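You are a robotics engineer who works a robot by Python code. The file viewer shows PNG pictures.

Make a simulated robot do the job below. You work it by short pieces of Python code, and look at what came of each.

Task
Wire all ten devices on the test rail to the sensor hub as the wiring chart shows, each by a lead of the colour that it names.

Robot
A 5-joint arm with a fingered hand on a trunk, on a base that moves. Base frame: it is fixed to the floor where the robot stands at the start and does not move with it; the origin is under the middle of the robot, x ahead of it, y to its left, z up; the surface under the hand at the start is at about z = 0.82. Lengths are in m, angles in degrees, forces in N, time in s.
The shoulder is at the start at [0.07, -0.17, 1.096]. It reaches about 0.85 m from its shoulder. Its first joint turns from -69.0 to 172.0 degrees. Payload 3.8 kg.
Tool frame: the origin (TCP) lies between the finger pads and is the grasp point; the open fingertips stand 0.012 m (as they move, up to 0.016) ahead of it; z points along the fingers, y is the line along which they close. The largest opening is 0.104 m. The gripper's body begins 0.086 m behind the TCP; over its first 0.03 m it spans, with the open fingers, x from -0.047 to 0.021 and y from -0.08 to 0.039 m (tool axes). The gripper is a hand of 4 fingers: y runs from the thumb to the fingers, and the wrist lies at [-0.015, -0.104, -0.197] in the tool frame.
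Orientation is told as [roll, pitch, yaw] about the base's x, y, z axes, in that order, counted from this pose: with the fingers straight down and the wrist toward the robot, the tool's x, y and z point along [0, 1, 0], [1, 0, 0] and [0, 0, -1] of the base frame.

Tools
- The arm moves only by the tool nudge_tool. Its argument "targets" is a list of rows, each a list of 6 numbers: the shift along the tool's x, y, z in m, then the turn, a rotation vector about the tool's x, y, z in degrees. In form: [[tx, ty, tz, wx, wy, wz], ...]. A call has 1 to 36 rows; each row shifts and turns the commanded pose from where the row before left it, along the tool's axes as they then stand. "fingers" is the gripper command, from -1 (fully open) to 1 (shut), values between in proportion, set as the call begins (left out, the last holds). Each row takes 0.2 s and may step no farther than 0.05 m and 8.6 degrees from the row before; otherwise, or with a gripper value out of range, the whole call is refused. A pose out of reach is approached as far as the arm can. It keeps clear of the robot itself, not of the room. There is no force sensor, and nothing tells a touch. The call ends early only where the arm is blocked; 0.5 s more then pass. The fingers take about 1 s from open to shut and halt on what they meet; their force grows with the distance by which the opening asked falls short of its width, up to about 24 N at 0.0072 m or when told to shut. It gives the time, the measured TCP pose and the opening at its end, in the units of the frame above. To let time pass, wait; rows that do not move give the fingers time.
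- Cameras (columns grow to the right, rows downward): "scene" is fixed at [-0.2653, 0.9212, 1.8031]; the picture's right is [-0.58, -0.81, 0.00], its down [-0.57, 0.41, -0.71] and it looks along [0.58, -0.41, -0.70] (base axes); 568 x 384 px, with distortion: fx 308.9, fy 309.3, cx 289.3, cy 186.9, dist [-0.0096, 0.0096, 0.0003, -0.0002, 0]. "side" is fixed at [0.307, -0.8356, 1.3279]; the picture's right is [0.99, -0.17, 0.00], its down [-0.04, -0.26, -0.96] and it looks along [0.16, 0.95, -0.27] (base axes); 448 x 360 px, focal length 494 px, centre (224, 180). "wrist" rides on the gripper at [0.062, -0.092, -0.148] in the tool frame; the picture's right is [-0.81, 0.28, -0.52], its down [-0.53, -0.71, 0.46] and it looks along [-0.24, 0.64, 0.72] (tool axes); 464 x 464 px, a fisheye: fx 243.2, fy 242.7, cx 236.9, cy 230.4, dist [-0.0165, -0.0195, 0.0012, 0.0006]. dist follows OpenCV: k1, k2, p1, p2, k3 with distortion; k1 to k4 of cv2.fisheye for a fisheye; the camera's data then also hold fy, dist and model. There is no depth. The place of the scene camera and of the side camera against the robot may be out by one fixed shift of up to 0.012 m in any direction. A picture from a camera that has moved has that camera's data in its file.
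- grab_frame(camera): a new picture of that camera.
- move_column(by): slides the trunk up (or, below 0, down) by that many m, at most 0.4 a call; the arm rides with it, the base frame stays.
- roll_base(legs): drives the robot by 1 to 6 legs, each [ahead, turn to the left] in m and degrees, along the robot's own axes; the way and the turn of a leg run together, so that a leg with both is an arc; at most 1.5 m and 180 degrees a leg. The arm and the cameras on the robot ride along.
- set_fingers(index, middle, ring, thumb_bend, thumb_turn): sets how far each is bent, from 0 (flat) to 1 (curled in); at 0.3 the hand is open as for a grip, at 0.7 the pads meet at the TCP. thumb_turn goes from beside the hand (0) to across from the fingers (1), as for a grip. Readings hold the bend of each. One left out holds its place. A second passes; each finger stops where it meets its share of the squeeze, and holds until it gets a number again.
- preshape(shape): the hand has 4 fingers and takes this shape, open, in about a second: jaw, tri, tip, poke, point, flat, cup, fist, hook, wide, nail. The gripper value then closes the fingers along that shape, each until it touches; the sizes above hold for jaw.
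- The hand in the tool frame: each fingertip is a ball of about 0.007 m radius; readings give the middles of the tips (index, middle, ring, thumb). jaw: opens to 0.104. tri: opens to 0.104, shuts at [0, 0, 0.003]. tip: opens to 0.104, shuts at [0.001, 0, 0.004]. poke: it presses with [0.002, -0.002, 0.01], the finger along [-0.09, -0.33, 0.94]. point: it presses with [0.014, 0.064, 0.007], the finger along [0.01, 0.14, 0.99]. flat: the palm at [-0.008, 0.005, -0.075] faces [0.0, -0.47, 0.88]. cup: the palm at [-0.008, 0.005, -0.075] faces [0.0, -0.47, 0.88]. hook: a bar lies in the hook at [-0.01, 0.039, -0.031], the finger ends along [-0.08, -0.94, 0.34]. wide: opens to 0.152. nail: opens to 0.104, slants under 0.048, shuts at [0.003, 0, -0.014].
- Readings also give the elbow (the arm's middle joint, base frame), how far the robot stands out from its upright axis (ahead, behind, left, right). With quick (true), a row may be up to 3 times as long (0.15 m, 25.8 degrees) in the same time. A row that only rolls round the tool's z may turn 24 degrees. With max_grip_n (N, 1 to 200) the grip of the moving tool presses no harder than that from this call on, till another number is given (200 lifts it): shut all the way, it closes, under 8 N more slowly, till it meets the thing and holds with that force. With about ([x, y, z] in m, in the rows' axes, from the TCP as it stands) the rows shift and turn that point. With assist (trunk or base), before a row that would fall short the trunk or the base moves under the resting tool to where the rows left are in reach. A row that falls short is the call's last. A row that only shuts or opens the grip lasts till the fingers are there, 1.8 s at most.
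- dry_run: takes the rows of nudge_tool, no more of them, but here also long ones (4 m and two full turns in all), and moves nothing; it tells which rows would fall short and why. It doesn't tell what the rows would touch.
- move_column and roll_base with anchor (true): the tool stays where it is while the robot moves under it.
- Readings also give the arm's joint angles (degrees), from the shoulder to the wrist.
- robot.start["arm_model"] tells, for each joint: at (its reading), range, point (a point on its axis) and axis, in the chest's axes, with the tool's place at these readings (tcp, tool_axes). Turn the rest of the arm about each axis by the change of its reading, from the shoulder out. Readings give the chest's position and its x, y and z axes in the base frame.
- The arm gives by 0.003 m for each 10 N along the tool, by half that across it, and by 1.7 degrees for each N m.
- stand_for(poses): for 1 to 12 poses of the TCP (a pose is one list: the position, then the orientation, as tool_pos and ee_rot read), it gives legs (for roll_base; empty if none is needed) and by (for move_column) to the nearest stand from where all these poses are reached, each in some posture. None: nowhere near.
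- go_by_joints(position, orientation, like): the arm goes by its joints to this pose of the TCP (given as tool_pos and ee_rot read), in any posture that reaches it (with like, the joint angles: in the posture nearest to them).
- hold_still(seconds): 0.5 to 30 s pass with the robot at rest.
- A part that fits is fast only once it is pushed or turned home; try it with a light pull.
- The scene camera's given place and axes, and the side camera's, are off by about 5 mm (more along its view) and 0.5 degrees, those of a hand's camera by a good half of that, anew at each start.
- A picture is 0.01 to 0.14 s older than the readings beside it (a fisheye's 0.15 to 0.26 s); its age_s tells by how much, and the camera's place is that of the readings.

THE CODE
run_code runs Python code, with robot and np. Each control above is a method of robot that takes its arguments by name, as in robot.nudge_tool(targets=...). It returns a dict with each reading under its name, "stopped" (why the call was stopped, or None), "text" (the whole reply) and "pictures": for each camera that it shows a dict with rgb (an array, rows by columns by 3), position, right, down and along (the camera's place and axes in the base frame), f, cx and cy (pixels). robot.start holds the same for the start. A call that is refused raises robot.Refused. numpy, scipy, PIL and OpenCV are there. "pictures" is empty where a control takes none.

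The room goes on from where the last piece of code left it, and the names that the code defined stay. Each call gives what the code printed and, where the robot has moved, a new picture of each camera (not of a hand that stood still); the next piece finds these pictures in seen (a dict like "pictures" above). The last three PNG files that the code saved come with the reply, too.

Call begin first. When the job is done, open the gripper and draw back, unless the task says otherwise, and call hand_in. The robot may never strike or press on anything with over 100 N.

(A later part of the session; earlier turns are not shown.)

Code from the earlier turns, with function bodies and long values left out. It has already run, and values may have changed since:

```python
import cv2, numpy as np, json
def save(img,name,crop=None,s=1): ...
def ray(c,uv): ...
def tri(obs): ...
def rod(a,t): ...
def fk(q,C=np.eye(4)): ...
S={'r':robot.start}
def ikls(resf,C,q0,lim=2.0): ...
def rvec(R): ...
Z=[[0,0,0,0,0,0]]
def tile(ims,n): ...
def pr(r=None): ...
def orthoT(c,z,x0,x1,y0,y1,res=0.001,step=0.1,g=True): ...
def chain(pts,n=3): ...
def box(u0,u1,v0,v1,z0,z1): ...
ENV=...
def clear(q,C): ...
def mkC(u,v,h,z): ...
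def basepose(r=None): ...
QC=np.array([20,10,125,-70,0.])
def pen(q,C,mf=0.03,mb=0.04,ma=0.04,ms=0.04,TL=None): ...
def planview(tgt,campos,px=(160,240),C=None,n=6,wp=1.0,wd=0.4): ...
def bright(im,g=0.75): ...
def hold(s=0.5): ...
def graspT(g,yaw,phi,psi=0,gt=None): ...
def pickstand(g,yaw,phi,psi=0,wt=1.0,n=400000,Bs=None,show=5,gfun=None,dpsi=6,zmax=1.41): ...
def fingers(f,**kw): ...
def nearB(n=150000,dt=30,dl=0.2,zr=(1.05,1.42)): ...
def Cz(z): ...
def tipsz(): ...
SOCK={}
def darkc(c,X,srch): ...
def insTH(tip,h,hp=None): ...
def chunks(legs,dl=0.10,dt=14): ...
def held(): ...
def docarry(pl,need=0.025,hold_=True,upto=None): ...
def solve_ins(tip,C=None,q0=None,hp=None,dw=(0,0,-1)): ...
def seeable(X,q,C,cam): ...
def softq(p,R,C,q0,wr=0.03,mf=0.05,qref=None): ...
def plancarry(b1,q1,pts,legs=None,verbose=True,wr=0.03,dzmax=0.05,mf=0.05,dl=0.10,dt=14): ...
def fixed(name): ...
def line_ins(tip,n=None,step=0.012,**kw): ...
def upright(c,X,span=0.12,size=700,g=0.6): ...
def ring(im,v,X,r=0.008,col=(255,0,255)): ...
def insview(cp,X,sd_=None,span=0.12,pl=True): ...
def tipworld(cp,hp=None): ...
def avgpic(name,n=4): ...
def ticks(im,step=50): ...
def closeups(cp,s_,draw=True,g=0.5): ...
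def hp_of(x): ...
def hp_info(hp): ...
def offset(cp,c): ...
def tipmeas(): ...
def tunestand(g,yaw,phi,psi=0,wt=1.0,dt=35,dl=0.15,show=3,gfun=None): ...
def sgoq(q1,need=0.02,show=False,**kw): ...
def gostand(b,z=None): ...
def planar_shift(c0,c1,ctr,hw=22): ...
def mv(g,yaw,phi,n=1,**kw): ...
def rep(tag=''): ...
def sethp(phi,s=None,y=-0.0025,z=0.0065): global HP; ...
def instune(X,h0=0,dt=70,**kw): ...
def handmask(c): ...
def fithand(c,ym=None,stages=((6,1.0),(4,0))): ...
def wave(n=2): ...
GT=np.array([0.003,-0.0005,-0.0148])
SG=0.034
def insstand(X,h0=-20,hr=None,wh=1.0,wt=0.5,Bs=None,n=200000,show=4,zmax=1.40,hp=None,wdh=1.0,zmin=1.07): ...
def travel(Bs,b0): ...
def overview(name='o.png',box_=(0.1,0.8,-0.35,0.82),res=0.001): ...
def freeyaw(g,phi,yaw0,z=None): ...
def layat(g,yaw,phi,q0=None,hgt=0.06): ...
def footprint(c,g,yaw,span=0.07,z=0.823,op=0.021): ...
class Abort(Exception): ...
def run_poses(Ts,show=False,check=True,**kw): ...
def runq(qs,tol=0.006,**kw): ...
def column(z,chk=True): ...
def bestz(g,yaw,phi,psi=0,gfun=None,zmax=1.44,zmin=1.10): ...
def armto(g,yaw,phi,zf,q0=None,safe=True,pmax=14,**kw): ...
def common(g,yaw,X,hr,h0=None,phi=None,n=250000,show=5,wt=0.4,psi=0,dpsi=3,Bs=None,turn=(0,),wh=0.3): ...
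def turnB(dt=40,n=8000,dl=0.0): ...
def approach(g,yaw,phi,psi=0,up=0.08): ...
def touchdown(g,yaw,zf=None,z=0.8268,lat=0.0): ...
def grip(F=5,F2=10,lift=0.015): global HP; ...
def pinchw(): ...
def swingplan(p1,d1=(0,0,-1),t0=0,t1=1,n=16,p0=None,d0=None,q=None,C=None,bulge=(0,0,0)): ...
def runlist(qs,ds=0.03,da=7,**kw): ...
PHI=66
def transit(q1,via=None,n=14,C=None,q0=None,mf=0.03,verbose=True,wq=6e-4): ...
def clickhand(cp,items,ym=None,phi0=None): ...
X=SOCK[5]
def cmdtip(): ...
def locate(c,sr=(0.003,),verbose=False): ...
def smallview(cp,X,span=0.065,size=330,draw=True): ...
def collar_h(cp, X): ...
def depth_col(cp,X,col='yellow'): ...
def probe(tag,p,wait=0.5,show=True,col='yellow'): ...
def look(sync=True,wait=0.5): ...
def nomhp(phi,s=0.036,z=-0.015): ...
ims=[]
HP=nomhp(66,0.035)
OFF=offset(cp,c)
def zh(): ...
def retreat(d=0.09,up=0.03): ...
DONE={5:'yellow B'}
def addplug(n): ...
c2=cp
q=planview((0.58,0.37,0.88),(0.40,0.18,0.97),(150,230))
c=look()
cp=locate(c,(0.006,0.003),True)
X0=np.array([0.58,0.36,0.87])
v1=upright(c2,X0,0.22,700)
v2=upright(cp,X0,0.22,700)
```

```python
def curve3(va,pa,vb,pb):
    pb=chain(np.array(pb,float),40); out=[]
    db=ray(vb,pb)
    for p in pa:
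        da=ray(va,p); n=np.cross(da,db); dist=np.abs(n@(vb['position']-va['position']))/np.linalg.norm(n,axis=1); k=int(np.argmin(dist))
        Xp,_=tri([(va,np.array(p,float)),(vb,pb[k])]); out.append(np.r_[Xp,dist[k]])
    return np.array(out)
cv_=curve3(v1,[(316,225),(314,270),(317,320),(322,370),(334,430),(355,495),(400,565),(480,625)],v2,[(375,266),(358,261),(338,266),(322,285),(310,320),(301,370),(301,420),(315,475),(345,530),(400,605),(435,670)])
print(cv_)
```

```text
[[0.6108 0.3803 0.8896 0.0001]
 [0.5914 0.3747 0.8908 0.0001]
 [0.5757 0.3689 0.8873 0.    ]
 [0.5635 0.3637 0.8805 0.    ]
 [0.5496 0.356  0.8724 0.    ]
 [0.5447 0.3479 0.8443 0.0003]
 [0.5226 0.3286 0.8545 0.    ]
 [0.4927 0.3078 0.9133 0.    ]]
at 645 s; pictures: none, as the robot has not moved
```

```python
gc=np.array([0.591,0.3747,0.8928])
for yw,ph in ((25,65),(40,65),(40,75),(195,105),(175,105)):
    print(yw,ph); o=pickstand(gc,yw,ph,0,dpsi=4,show=2,n=200000)
    if len(o): print(clear(o[0][5:10],mkC(*o[0][:4])))
```

```text
25 65
[[ -0.07   0.36  60.36   1.37  -0.43 -11.46  43.8   90.65 -86.73 139.93 -18.04   0.15   0.05]
 [ -0.03   0.42  54.27   1.36   0.37 -18.58  44.88 101.47 -87.92 140.88 -17.7    0.15   0.05]]
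{'f': (np.float64(-0.0008385159692489369), 'railL'), 'b': (np.float64(0.047537739170593854), 'railL'), 'a': (np.float64(0.14811335834484807), 'railL'), 's': np.float64(0.19536024507637023)}
40 65
[[ -0.12   0.34  52.4    1.32  -0.11   1.49  42.28  90.   -79.56 114.34 -19.22   0.15   0.04]
 [ -0.13   0.3   53.55   1.29   0.66   7.99  41.17  88.11 -83.18 111.   -18.67   0.15   0.04]]
{'f': (np.float64(-0.0009222130043397498), 'railL'), 'b': (np.float64(0.04444346699401642), 'railL'), 'a': (np.float64(0.1539669779183851), 'railL'), 's': np.float64(0.18987889389695883)}
40 75
[[ -0.14   0.31  55.98   1.33  -0.2   11.25  39.98  76.18 -82.98 104.46 -19.41   0.15   0.05]
 [ -0.14   0.3   55.26   1.3   -0.4   14.77  40.41  78.99 -88.04 101.56 -19.18   0.15   0.05]]
{'f': (np.float64(-0.000953166919789355), 'railL'), 'b': (np.float64(0.05212885623122787), 'railL'), 'a': (np.float64(0.15399559543558294), 'railL'), 's': np.float64(0.18268707707889803)}
195 105
[[ -0.11   0.36  78.29   1.35   0.06 -52.49  71.05  43.83  51.35  40.96  -8.91   0.08   0.06]
 [ -0.12   0.3   81.18   1.33  -1.48 -50.3   72.97  44.05  49.65  45.57  -8.11   0.08   0.06]]
{'f': (np.float64(-0.0008842540793595971), 'railL'), 'b': (np.float64(0.06045706290334281), 'railL'), 'a': (np.float64(0.08007650032602369), 'chart'), 's': np.float64(0.2689383655685386)}
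175 105
[[ -0.1    0.31  74.9    1.37  -2.27 -46.77  70.96  61.01  23.37  53.98 -11.75   0.11   0.06]
 [ -0.09   0.35  63.78   1.34  -3.9  -47.36  78.37  72.51  20.03  53.54 -11.07   0.11   0.06]]
{'f': (np.float64(-0.00032138226033067655), 'railL'), 'b': (np.float64(0.05894899002559045), 'chart'), 'a': (np.float64(0.11342417151868146), 'chart'), 's': np.float64(0.2687879610852827)}
at 645 s; pictures: none, as the robot has not moved
```

```python
import inspect
import types
c=look()
overview()
save(c['rgb'] if isinstance(c,dict) and 'rgb' in c else seen['wrist']['rgb'],'w.png')
pr()
print(DONE,PHI,GT,SG)
```

```text
t 645.8 stop None tcp [0.5223 0.2356 0.8886] open 0.0203 q [-0.2 31.1 66.1 11.2 60.7] chest [-0.1725  0.2795  1.3669] hd 32.84
{5: 'yellow B'} 66 [ 0.003  -0.0005 -0.0148] 0.034
at 646 s; pictures: scene, wrist, side, o.png, w.png
```

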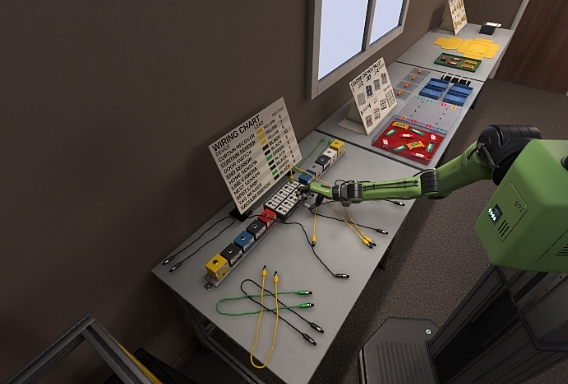

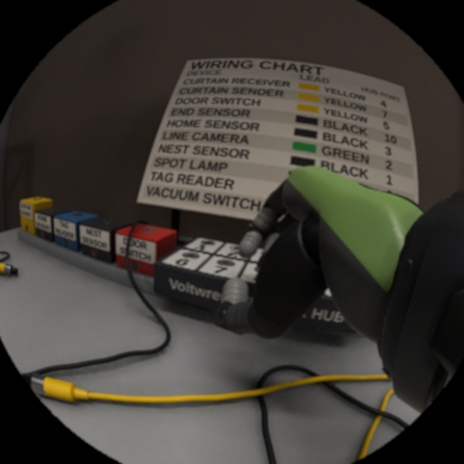

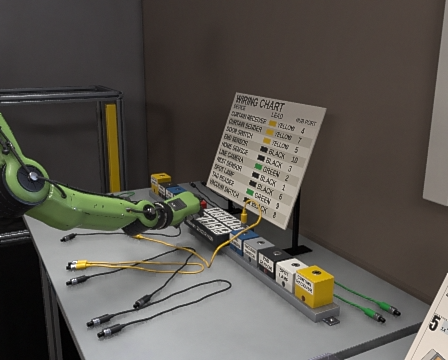

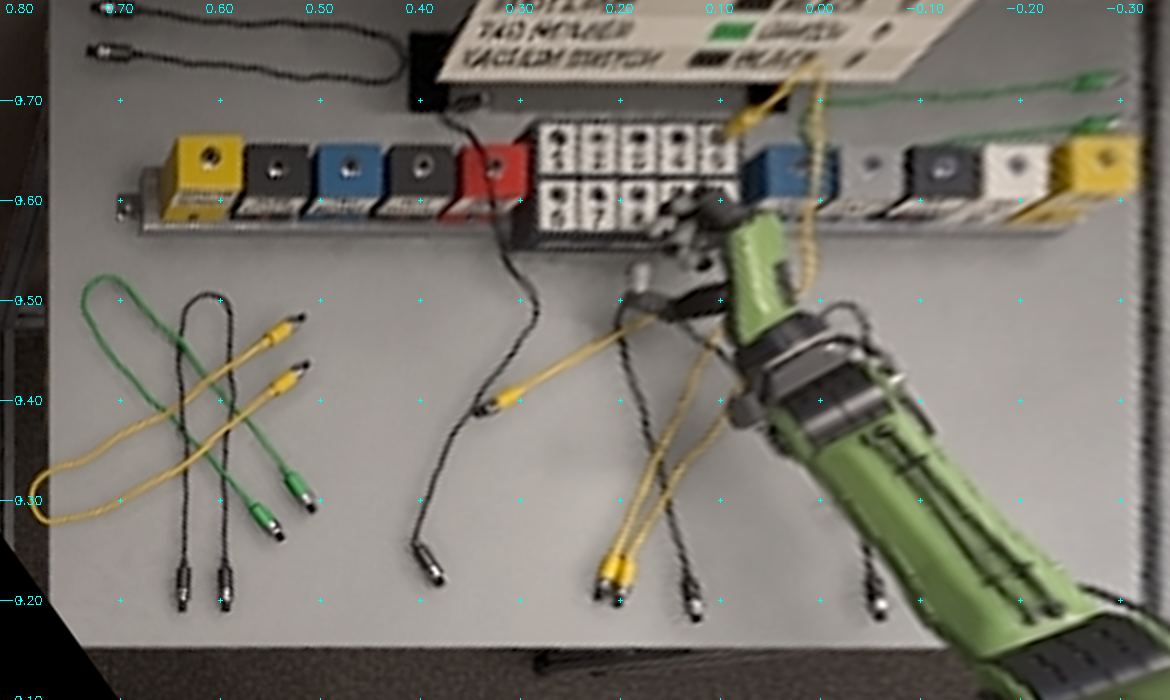

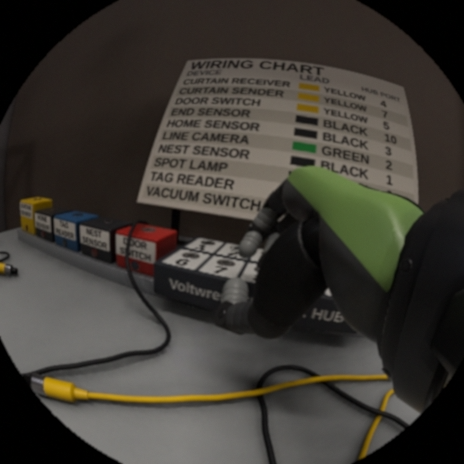

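```python
import dis
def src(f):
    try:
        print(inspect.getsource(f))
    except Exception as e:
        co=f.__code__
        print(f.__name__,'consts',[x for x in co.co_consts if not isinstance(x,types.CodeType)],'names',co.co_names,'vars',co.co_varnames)
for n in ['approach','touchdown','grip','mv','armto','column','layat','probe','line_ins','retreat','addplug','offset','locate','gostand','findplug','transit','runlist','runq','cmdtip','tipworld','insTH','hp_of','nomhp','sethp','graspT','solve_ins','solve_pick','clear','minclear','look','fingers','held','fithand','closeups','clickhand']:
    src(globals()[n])
print(S.__dict__.keys() if hasattr(S,'__dict__') else S)
print(ENV)
print(HP)
```

```text
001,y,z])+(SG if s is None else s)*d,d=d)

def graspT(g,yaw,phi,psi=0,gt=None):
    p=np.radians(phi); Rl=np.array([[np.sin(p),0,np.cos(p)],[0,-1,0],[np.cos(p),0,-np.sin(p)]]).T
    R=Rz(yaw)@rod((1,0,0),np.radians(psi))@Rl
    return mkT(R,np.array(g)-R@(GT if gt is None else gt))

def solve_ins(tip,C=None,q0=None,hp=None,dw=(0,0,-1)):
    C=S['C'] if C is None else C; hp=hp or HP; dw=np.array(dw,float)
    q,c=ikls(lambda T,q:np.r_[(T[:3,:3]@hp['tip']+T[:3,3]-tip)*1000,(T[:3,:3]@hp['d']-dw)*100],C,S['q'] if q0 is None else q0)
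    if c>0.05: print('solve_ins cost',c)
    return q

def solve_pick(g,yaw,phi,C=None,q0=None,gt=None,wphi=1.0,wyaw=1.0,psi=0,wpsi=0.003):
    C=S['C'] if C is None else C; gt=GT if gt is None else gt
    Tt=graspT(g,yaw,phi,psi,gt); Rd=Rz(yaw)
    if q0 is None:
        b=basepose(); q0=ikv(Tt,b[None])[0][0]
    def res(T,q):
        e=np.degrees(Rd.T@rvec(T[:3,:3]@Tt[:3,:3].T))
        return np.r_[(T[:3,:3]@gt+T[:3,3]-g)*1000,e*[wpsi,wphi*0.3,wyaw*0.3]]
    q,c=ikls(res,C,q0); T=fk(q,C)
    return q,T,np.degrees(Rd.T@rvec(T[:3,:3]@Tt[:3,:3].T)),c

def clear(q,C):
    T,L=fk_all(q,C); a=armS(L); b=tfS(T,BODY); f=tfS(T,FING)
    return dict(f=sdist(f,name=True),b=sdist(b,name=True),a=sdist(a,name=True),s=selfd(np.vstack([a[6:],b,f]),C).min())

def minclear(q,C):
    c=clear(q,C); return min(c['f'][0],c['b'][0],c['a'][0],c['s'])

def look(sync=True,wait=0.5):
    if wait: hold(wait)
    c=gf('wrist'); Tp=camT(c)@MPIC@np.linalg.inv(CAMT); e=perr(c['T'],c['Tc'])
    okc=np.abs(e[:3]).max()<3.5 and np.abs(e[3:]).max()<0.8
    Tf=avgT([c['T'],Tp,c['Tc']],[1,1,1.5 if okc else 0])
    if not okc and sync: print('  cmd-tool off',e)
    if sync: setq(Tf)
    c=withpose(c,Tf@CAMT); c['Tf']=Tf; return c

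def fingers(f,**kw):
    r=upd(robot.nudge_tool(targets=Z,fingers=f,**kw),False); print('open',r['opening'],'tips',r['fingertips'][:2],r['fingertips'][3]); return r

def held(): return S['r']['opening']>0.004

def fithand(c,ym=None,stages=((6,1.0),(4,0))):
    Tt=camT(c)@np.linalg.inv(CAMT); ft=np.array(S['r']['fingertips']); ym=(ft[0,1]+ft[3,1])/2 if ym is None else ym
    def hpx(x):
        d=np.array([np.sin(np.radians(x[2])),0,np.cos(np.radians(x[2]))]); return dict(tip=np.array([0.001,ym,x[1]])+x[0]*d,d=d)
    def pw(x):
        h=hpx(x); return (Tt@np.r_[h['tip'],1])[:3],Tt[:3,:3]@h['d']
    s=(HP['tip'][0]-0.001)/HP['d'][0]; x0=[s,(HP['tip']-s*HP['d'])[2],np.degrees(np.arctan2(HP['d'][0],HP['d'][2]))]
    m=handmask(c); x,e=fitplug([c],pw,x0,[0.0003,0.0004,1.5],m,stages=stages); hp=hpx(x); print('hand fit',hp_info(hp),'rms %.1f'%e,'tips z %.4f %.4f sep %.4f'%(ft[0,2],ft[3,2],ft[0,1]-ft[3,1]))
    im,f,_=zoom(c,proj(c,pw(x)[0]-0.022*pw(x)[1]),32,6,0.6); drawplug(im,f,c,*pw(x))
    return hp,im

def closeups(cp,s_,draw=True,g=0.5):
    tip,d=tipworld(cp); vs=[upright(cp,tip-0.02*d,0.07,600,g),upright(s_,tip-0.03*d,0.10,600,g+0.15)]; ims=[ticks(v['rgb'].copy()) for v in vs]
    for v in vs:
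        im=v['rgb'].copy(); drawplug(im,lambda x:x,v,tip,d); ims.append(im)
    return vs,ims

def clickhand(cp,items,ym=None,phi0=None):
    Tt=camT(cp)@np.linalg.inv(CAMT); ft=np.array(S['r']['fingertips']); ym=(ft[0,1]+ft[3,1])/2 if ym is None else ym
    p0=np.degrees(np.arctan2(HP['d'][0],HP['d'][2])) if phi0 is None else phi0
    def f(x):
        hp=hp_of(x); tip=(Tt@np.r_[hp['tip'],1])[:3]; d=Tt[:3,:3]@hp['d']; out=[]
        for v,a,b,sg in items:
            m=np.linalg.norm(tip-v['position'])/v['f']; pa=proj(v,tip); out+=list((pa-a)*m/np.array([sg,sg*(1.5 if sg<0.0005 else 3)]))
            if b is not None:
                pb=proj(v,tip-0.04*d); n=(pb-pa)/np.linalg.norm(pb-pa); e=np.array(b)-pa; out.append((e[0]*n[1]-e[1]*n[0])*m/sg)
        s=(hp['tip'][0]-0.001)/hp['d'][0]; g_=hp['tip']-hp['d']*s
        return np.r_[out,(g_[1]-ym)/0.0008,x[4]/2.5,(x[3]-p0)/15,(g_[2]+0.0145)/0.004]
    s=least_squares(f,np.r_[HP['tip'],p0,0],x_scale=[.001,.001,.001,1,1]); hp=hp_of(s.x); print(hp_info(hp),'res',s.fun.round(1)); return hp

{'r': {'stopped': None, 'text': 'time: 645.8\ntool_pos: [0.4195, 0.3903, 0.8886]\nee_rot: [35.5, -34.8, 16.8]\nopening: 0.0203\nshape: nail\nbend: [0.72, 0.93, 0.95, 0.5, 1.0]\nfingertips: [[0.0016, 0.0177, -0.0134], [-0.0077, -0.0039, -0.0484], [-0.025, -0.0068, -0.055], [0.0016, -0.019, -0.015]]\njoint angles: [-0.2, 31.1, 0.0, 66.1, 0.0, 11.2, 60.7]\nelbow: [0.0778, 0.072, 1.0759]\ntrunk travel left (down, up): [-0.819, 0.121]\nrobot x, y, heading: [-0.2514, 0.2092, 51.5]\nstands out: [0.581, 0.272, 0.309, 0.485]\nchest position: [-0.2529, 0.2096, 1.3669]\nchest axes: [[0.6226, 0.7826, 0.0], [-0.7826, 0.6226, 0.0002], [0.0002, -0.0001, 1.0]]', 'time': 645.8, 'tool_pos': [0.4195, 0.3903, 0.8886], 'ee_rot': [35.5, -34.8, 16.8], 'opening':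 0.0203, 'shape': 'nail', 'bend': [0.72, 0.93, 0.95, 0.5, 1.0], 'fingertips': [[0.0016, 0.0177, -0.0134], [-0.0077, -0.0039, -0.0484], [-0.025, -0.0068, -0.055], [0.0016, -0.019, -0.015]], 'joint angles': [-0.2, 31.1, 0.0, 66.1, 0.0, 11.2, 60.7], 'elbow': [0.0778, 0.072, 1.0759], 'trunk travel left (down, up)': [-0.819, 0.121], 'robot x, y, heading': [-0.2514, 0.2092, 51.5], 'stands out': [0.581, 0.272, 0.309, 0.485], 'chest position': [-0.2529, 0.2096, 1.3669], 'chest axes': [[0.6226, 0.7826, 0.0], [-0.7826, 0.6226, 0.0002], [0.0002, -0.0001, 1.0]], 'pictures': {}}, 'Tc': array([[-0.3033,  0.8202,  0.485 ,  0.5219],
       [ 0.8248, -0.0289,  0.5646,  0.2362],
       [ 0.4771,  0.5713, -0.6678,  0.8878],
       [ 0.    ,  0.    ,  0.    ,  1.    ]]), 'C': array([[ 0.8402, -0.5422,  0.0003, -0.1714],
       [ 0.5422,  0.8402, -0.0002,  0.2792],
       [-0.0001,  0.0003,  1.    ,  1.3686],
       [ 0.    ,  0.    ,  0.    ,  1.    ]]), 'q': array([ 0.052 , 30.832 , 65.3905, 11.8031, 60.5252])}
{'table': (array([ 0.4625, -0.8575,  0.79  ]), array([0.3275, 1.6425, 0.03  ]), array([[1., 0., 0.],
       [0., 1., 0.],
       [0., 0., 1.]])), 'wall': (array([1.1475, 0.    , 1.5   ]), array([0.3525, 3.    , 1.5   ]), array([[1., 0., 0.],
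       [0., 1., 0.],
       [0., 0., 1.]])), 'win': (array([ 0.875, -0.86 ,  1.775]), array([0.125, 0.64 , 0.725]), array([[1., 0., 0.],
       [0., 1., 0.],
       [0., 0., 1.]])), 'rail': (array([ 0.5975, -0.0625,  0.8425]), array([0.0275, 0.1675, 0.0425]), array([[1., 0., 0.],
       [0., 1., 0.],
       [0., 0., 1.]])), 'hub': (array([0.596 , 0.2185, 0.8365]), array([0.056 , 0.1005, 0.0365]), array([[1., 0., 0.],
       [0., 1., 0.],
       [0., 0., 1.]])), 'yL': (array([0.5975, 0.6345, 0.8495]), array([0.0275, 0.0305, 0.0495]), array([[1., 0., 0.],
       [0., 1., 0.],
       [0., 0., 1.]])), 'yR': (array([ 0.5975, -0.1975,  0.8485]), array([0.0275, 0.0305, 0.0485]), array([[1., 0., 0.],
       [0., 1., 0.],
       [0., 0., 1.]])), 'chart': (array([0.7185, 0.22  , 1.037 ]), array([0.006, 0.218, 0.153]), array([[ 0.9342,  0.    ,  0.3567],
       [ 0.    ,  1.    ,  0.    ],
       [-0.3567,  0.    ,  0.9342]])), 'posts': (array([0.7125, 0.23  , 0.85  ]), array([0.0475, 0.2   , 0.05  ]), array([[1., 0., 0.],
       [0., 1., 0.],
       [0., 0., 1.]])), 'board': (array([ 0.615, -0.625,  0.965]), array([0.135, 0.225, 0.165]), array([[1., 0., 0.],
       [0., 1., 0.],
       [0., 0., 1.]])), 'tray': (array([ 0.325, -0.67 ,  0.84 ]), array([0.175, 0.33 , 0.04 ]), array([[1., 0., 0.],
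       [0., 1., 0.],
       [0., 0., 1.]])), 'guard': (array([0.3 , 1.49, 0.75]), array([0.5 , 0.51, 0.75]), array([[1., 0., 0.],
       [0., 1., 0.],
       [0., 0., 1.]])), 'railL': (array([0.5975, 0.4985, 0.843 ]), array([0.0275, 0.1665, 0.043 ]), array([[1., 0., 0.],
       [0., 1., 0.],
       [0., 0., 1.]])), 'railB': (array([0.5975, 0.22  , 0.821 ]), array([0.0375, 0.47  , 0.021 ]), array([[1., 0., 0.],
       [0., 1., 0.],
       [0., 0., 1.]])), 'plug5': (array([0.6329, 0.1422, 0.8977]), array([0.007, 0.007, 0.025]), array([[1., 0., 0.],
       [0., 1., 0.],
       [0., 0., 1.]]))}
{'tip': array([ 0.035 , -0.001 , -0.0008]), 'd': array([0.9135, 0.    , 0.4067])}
at 646 s; pictures: none, as the robot has not moved
```

```python
gc=np.array([0.591,0.3747,0.8928])
for yw,ph in [(198,90),(198,105),(185,100),(25,65),(25,80)]:
    print(yw,ph); o=pickstand(gc,yw,ph,show=3,dpsi=8,n=200000)
print(basepose(),QC)
```

```text
198 90
[]
198 105
[[ -0.15   0.33  70.52   1.25  -4.56 -49.    85.68  43.92  59.74  49.04  -8.11   0.07   0.06]
 [ -0.08   0.33  76.1    1.36   0.95 -54.3   74.1   58.06  40.03  39.6   -5.56   0.08   0.06]
 [ -0.09   0.3   80.76   1.36  -3.21 -50.18  69.86  48.75  48.02  40.3   -5.53   0.07   0.06]]
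185 100
[[ -0.14   0.3   73.35   1.28  -4.18 -48.93  83.62  49.52  47.03  61.4   -8.7    0.08   0.05]
 [ -0.15   0.39  69.69   1.28  -1.28 -52.34  82.72  42.9   55.02  57.    -6.84   0.08   0.05]
 [ -0.06   0.12  94.86   1.39  -4.77 -44.22  65.67  52.28  29.08  59.26  -6.05   0.08   0.05]]
25 65
[[ -0.13   0.33  58.64   1.32  -0.4    4.55  44.15  81.39 -87.82 127.6  -18.77   0.15   0.05]
 [ -0.12   0.36  61.16   1.39   0.23  -4.01  43.08  74.81 -76.51 135.59 -18.48   0.15   0.05]
 [ -0.05   0.42  55.82   1.38   0.08 -17.54  44.69  93.72 -82.1  141.15 -17.96   0.15   0.05]]
25 80
[[ -0.16   0.3   62.9    1.37   0.28  20.61  40.67  50.69 -81.96 112.78 -18.73   0.15   0.06]
 [ -0.07   0.41  50.64   1.38   0.05   2.8   37.67  82.4  -92.38 114.64 -18.53   0.15   0.06]
 [ -0.09   0.36  56.52   1.38  -0.5    7.02  38.21  73.24 -90.33 116.53 -18.4    0.15   0.06]]
[-0.1725  0.2795 32.8359  1.3669] [ 20.  10. 125. -70.   0.]
at 646 s; pictures: none, as the robot has not moved
```

```python
o=pickstand(gc,32,68,show=4,dpsi=4,Bs=nearB(dt=35,dl=0.12,zr=(1.2,1.34)))
b=o[0]
gostand(b)
fingers(0.47)
zf,q0=bestz(gc,32,68,0); print(zf,q0)
column(min(zf+0.09,1.484))
e=armto(gc,32,68,zf,q0,pmax=25); print(e)
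column(zf+0.035,False)
c=look(); cp=locate(c,verbose=True)
save(np.hstack([upright(cp,gc,0.12,600)['rgb'],upright(fixed('side'),gc,0.2,600)['rgb']]),'a.png')
```

```text
[[ -0.17   0.28  61.52   1.32   0.06  13.47  43.25  68.13 -80.09 116.99 -19.66   0.15   0.05]
 [ -0.17   0.28  60.96   1.32  -0.05  13.29  43.28  70.14 -81.63 116.66 -19.64   0.15   0.05]
 [ -0.17   0.28  60.18   1.3   -0.05  14.81  43.43  71.72 -83.79 115.03 -19.63   0.15   0.05]
 [ -0.17   0.28  59.58   1.29   0.01  16.31  43.53  73.3  -86.05 113.58 -19.62   0.15   0.05]]
legs [[0.0, 28.685]] clear 0.085 free 0.163 end [-0.173   0.2798 61.5208]
t 650.3 stop None tcp [0.3064 0.7066 1.1874] open 0.0203 q [ 20.4  10.1 125.2 -70.6   0.3] chest [-0.1707  0.278   1.3668] hd 61.62
open 0.027 tips [[0.0014, 0.021, -0.0139], [-0.0073, -0.0043, -0.0471]] [0.0015, -0.0208, -0.0143]
z 1.320 psi -0.1 [ 13.  43.  69. -81. 117.]
1.3200000000000003 [ 13.4381  43.4239  69.0091 -81.0163 116.9486]
[-0.243 -0.    -0.   ]
pnp n 21 inl 20 med 0.14 corr [ 0.9  -0.28 -0.22  0.12  0.08 -0.08]
at 658 s; pictures: scene, wrist, side, a.png
```

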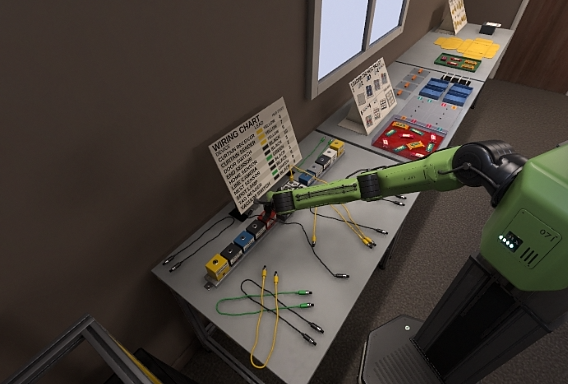

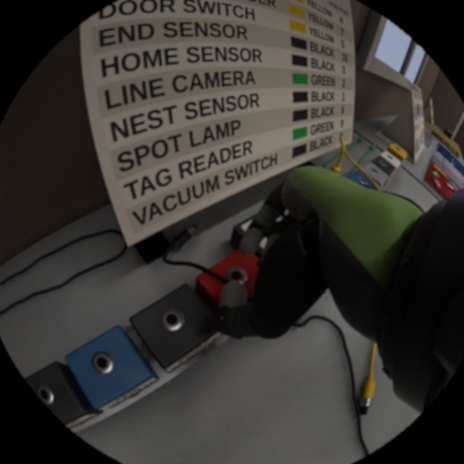

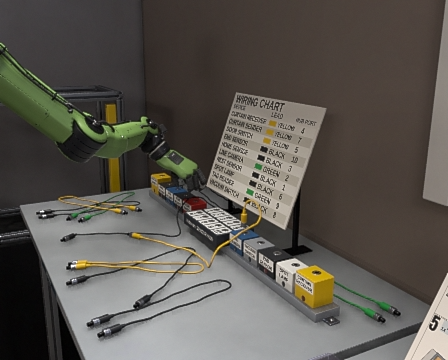

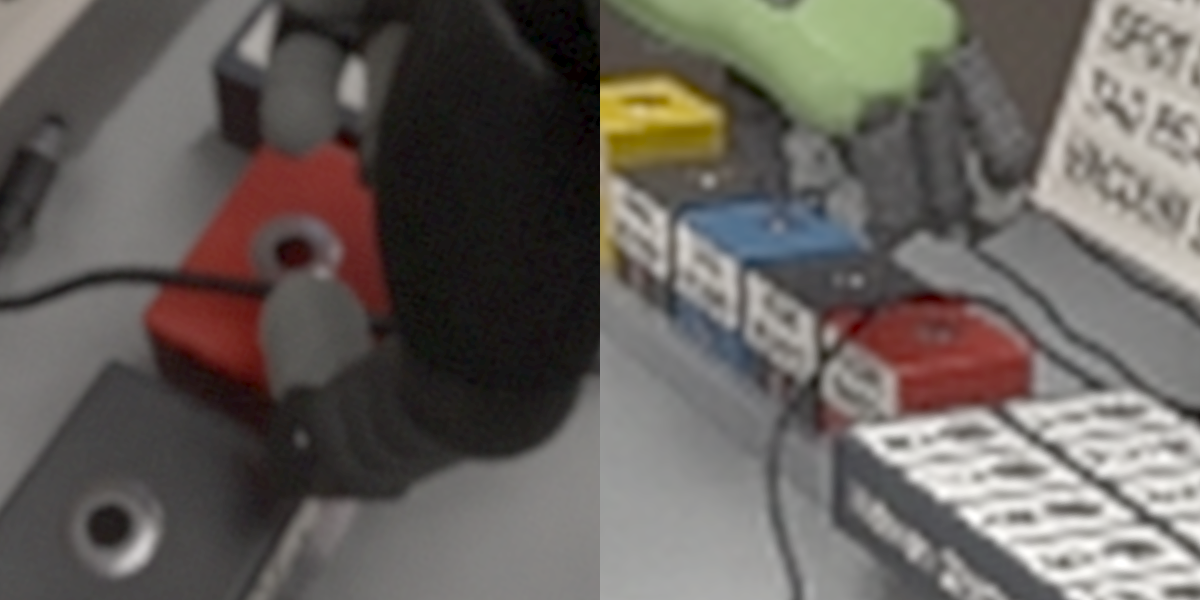

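```python
fingers(0.62)
column(zf+0.018,False)
e=mv(gc,32,68,4); hold(); print(tipsz())
c=look(); cp=locate(c); a=upright(cp,gc,0.08,450)['rgb']; a2=upright(fixed('side'),gc,0.14,450)['rgb']
fingers(1.0,max_grip_n=6); hold(0.5)
c=look(); cp=locate(c); b_=upright(cp,gc,0.08,450)['rgb']; b2=upright(fixed('side'),gc,0.14,450)['rgb']
column(S['C'][2,3]+0.03,False); hold()
c=look(); cp=locate(c); d_=upright(cp,gc+[0,0,0.03],0.08,450)['rgb']; d2=upright(fixed('side'),gc+[0,0,0.02],0.14,450)['rgb']
save(tile([a,b_,d_,a2,b2,d2],3),'a.png'); print(S['r']['opening'])
```

```text
open 0.0206 tips [[0.0026, 0.0184, -0.0138], [-0.0073, -0.0043, -0.0471]] [0.0019, -0.0177, -0.0145]
[0.8945 0.9221 0.9228 0.8956]
open 0.0003 tips [[0.0034, 0.0064, -0.0128], [-0.0078, -0.0042, -0.0475]] [0.003, -0.01, -0.0152]
0.0
at 668 s; pictures: scene, wrist, side, a.png
```

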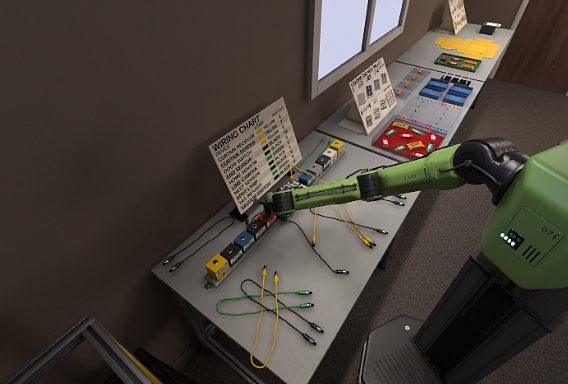

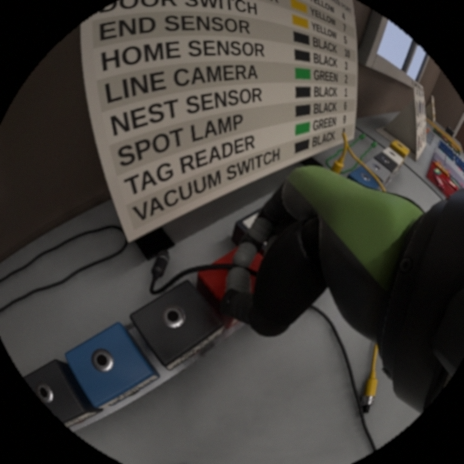

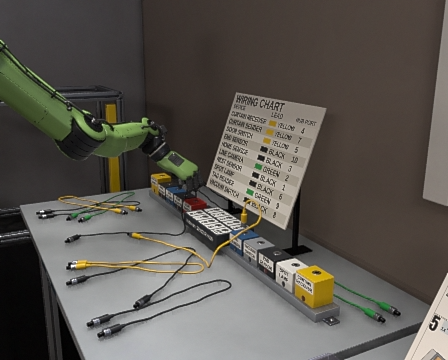

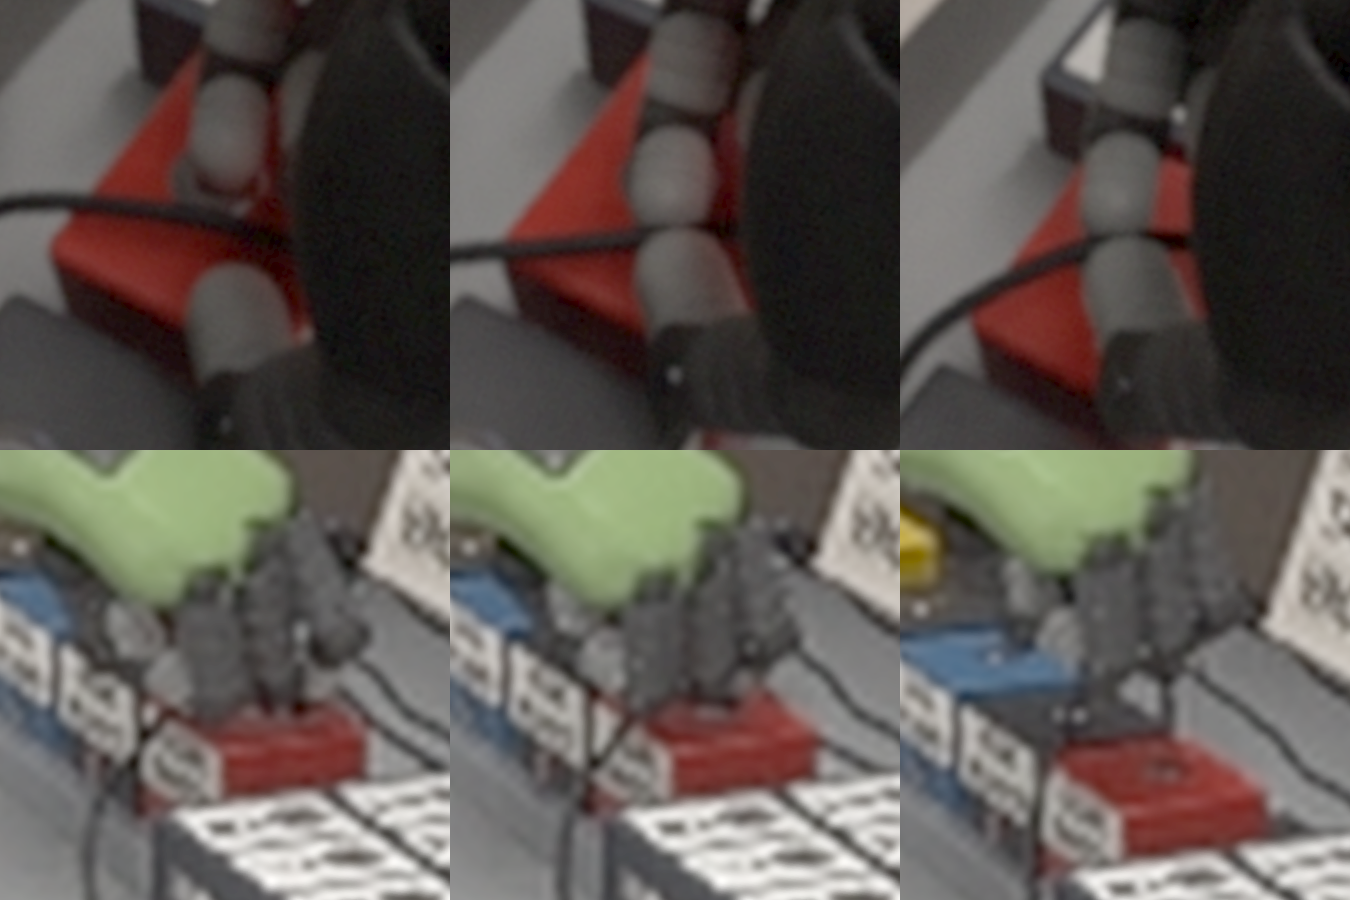

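```python
robot.nudge_tool(targets=Z,fingers=1.0,max_grip_n=8)
column(S['C'][2,3]+0.06,False); hold(0.5); column(1.484,False); hold(1.0)
c=look(); pr()
g_=(S['Tc']@np.r_[GT,1])[:3]; print(g_)
save(np.hstack([upright(fixed('scene'),g_-[0,0,0.08],0.5,600)['rgb'],upright(fixed('side'),g_-[0,0,0.08],0.5,600)['rgb']]),'a.png')
```

```text
t 673.3 stop None tcp [0.5943 0.3763 1.0262] open 0.0 q [ 13.8  42.5  65.9 -77.8 117.2] chest [-0.1715  0.2782  1.4853] hd 61.56
[0.5911 0.3746 1.0413]
at 674 s; pictures: scene, wrist, side, a.png
```

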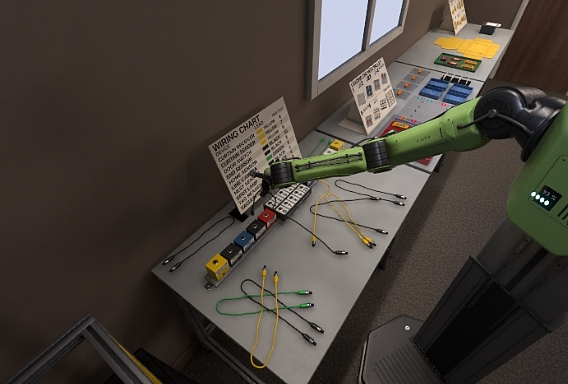

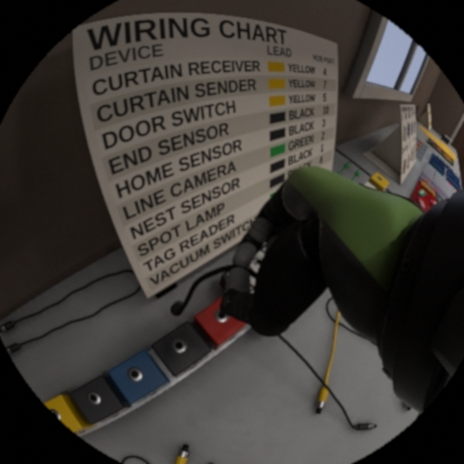

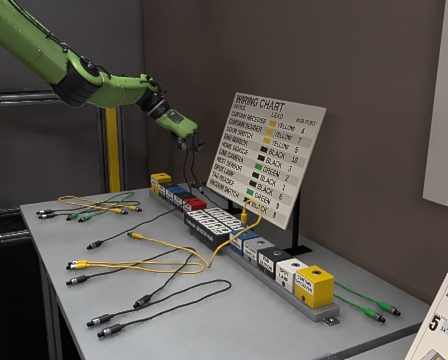

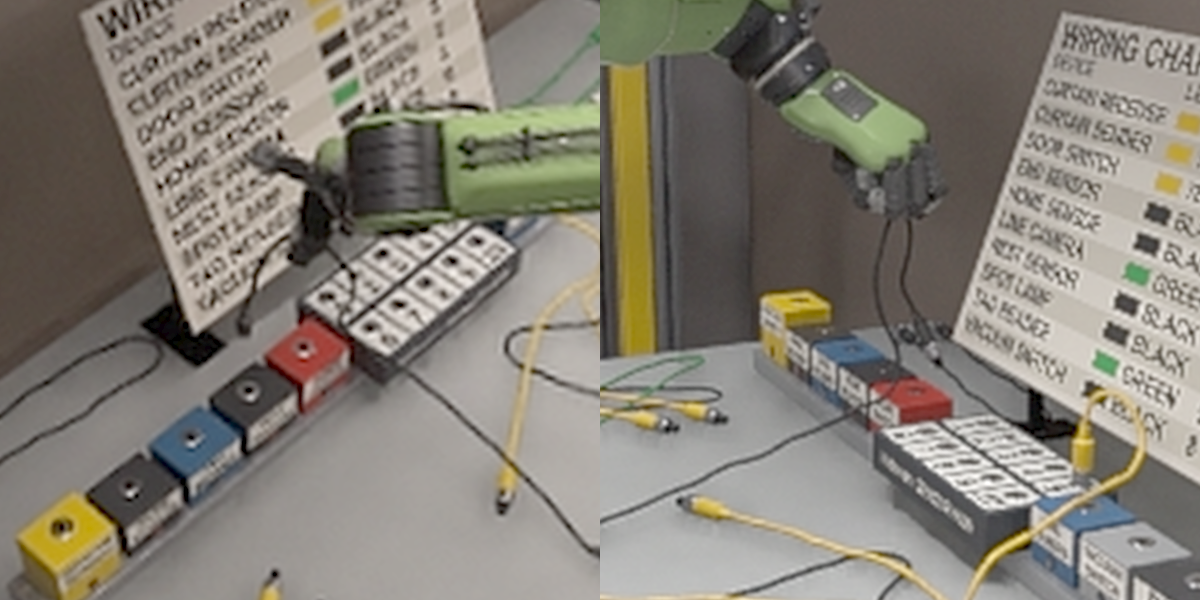

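```python
def softline(pts,R=None,step=0.025,wr=0.02,mf=0.004,run=True,verbose=True,**kw):
    C=S['C']; q=S['q'].copy(); R=S['Tc'][:3,:3].copy() if R is None else R; R0=S['Tc'][:3,:3].copy(); p=(S['Tc']@np.r_[GT,1])[:3]; qs=[]; P=[]
    for p1 in pts:
        p1=np.array(p1,float); n=int(max(1,np.ceil(np.linalg.norm(p1-p)/step))); P+=[p+(p1-p)*k/n for k in range(1,n+1)]; p=p1
    rv=rvec(R@R0.T); an=np.linalg.norm(rv); mc=9; ms=9
    for k,pk in enumerate(P):
        Rk=rod(rv/an,an*(k+1)/len(P))@R0 if an>1e-6 else R0; qp=q
        q=ikls(lambda T,q:np.r_[(T[:3,:3]@GT+T[:3,3]-pk),rvec(T[:3,:3]@Rk.T)*wr,pen(q,C,min(mf,0.004),0.03,0.05,0.045)*2,(q-qp)*1e-4]*100,C,q,4)[0]; qs.append(q)
        c=clear(q,C); mc=min(mc,c['b'][0],c['a'][0]); ms=min(ms,c['s'])
    T=fk(q,C)
    if verbose: print('softline end',q.round(0),(T@np.r_[GT,1])[:3].round(3),'x',T[:3,0].round(2),'z',T[:3,2].round(2),'clear %.3f self %.3f f %.3f'%(mc,ms,clear(q,C)['f'][0]))
    if run:
        if mc<0.015 or ms<0.035: raise Abort('softline clearance')
        runlist(qs,**kw)
    return qs
def gpt(): return (S['Tc']@np.r_[GT,1])[:3]
def two(X_,span=0.5,size=600): return np.hstack([upright(fixed('scene'),np.array(X_),span,size)['rgb'],upright(fixed('side'),np.array(X_),span,size)['rgb']])
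softline([(0.585,0.38,1.075),(0.52,0.42,1.07),(0.46,0.455,1.04)],step=0.015)
hold(1.0); c=look(); save(two(gpt()-[0,0,0.1]),'a.png')
```

```text
softline end [  8.  33.  91. -96. 122.] [0.46  0.455 1.04 ] x [0.81 0.48 0.33] z [ 0.19  0.32 -0.93] clear 0.139 self 0.156 f 0.171
at 681 s; pictures: scene, wrist, side, a.png
```

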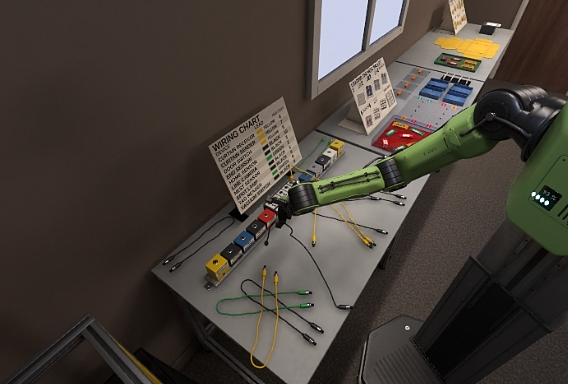

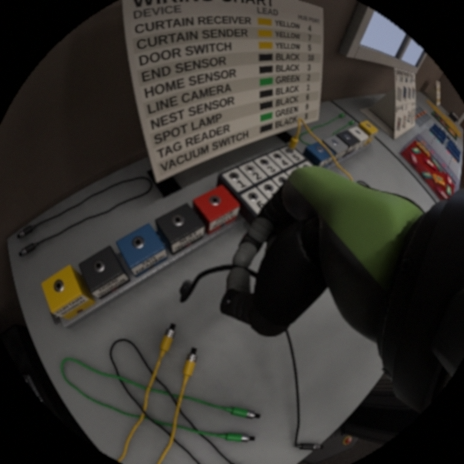

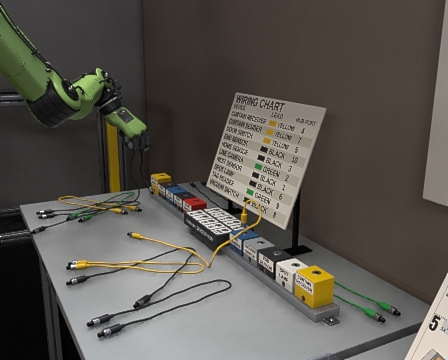

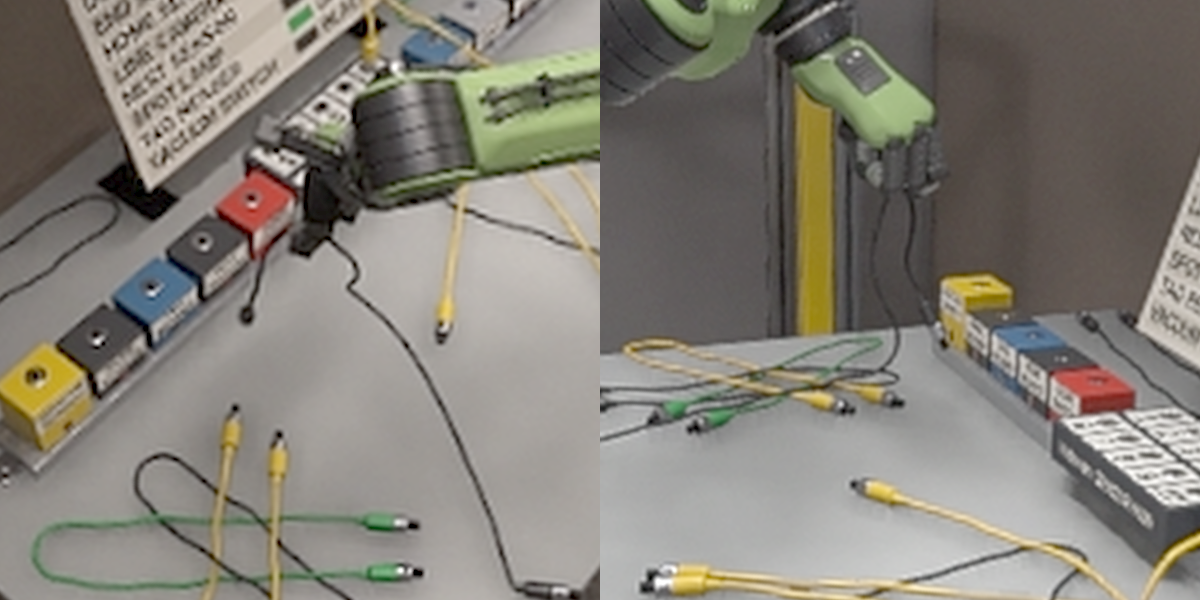

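```python
softline([(0.49,0.45,1.12),(0.49,0.44,1.22)],step=0.015)
hold(1.0); c=look(); save(two(gpt()-[0,0,0.2],0.7),'a.png')
```

```text
softline end [  10.   47.  112. -111.  121.] [0.49 0.44 1.22] x [0.66 0.53 0.53] z [ 0.43  0.3  -0.85] clear 0.239 self 0.159 f 0.249
at 686 s; pictures: scene, wrist, side, a.png
```

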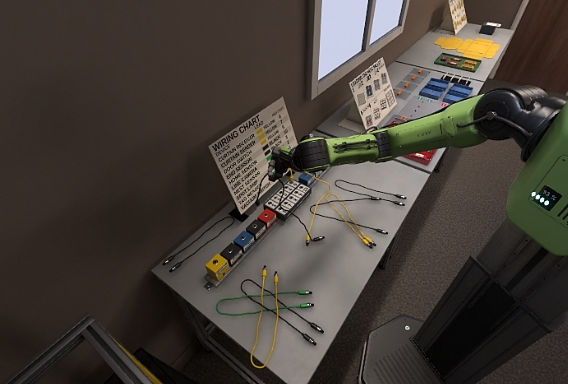

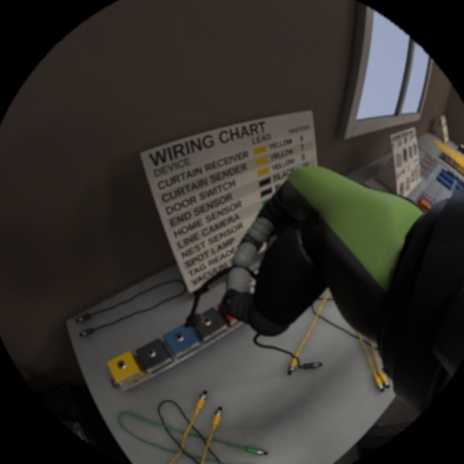

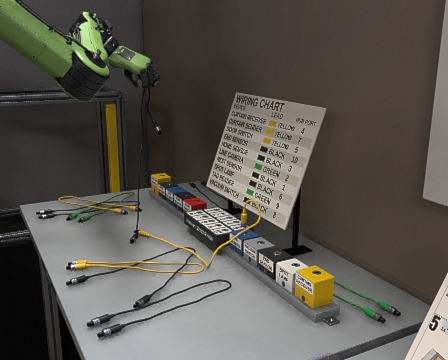

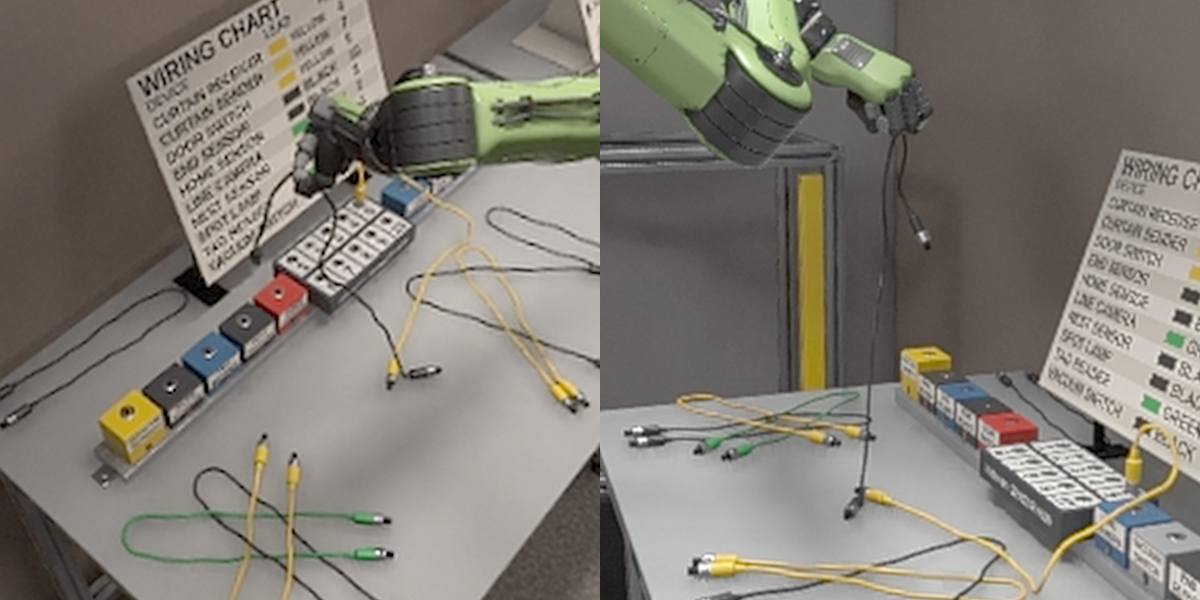

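```python
softline([(0.49,0.44,1.29),(0.50,0.45,1.33)],step=0.01)
hold(2.0); c=look(); s1=fixed('scene'); s2=fixed('side'); save(two([0.48,0.43,0.98],0.7),'a.png')
```

```text
softline end [  14.   56.  121. -111.  119.] [0.5  0.45 1.33] x [0.47 0.57 0.68] z [ 0.57  0.39 -0.72] clear 0.299 self 0.212 f 0.267
at 693 s; pictures: scene, wrist, side, a.png
```

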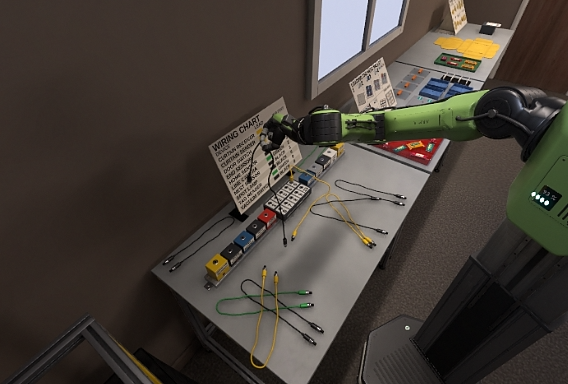

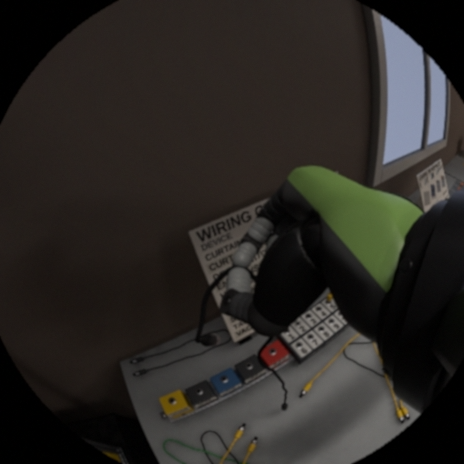

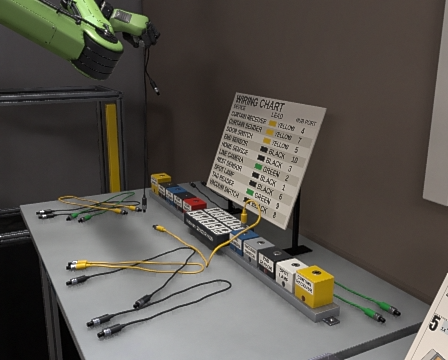

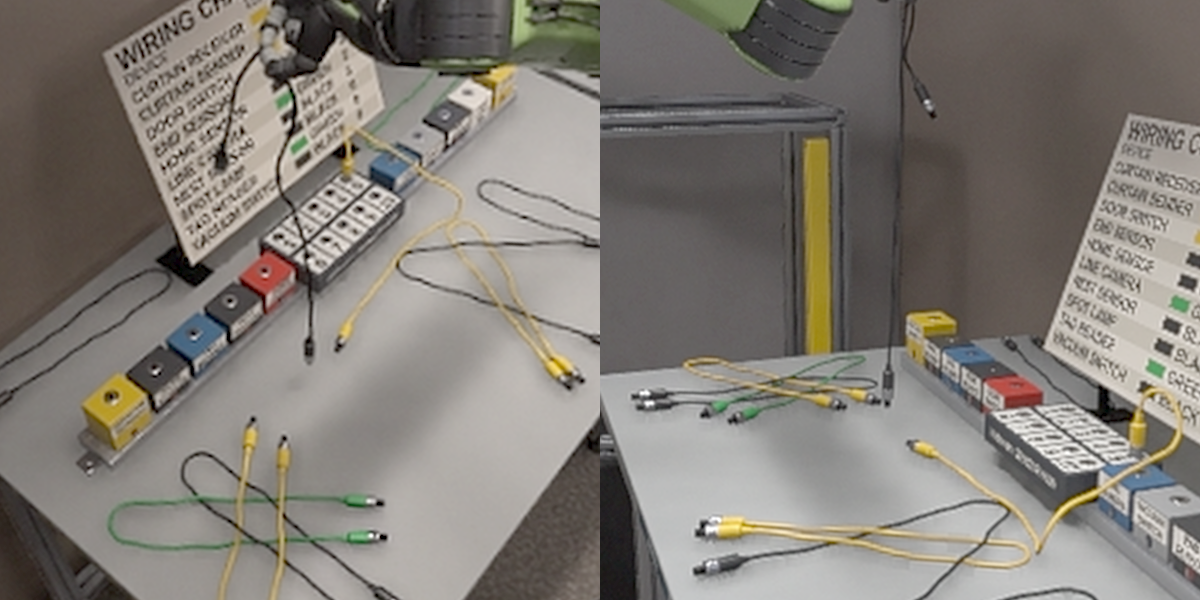

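```python
R1=graspT(gc,45,75)[:3,:3]
softline([(0.505,0.46,1.29),(0.46,0.445,1.245),(0.36,0.42,1.13),(0.30,0.40,1.03)],R=R1,step=0.015)
hold(0.5); c=look(); save(two([0.38,0.43,0.9],0.6),'a.png')
```

```text
softline end [ -15.   29.  121. -105.  119.] [0.3  0.4  1.03] x [0.71 0.67 0.2 ] z [ 0.01  0.28 -0.96] clear 0.252 self 0.142 f 0.200
at 702 s; pictures: scene, wrist, side, a.png
```

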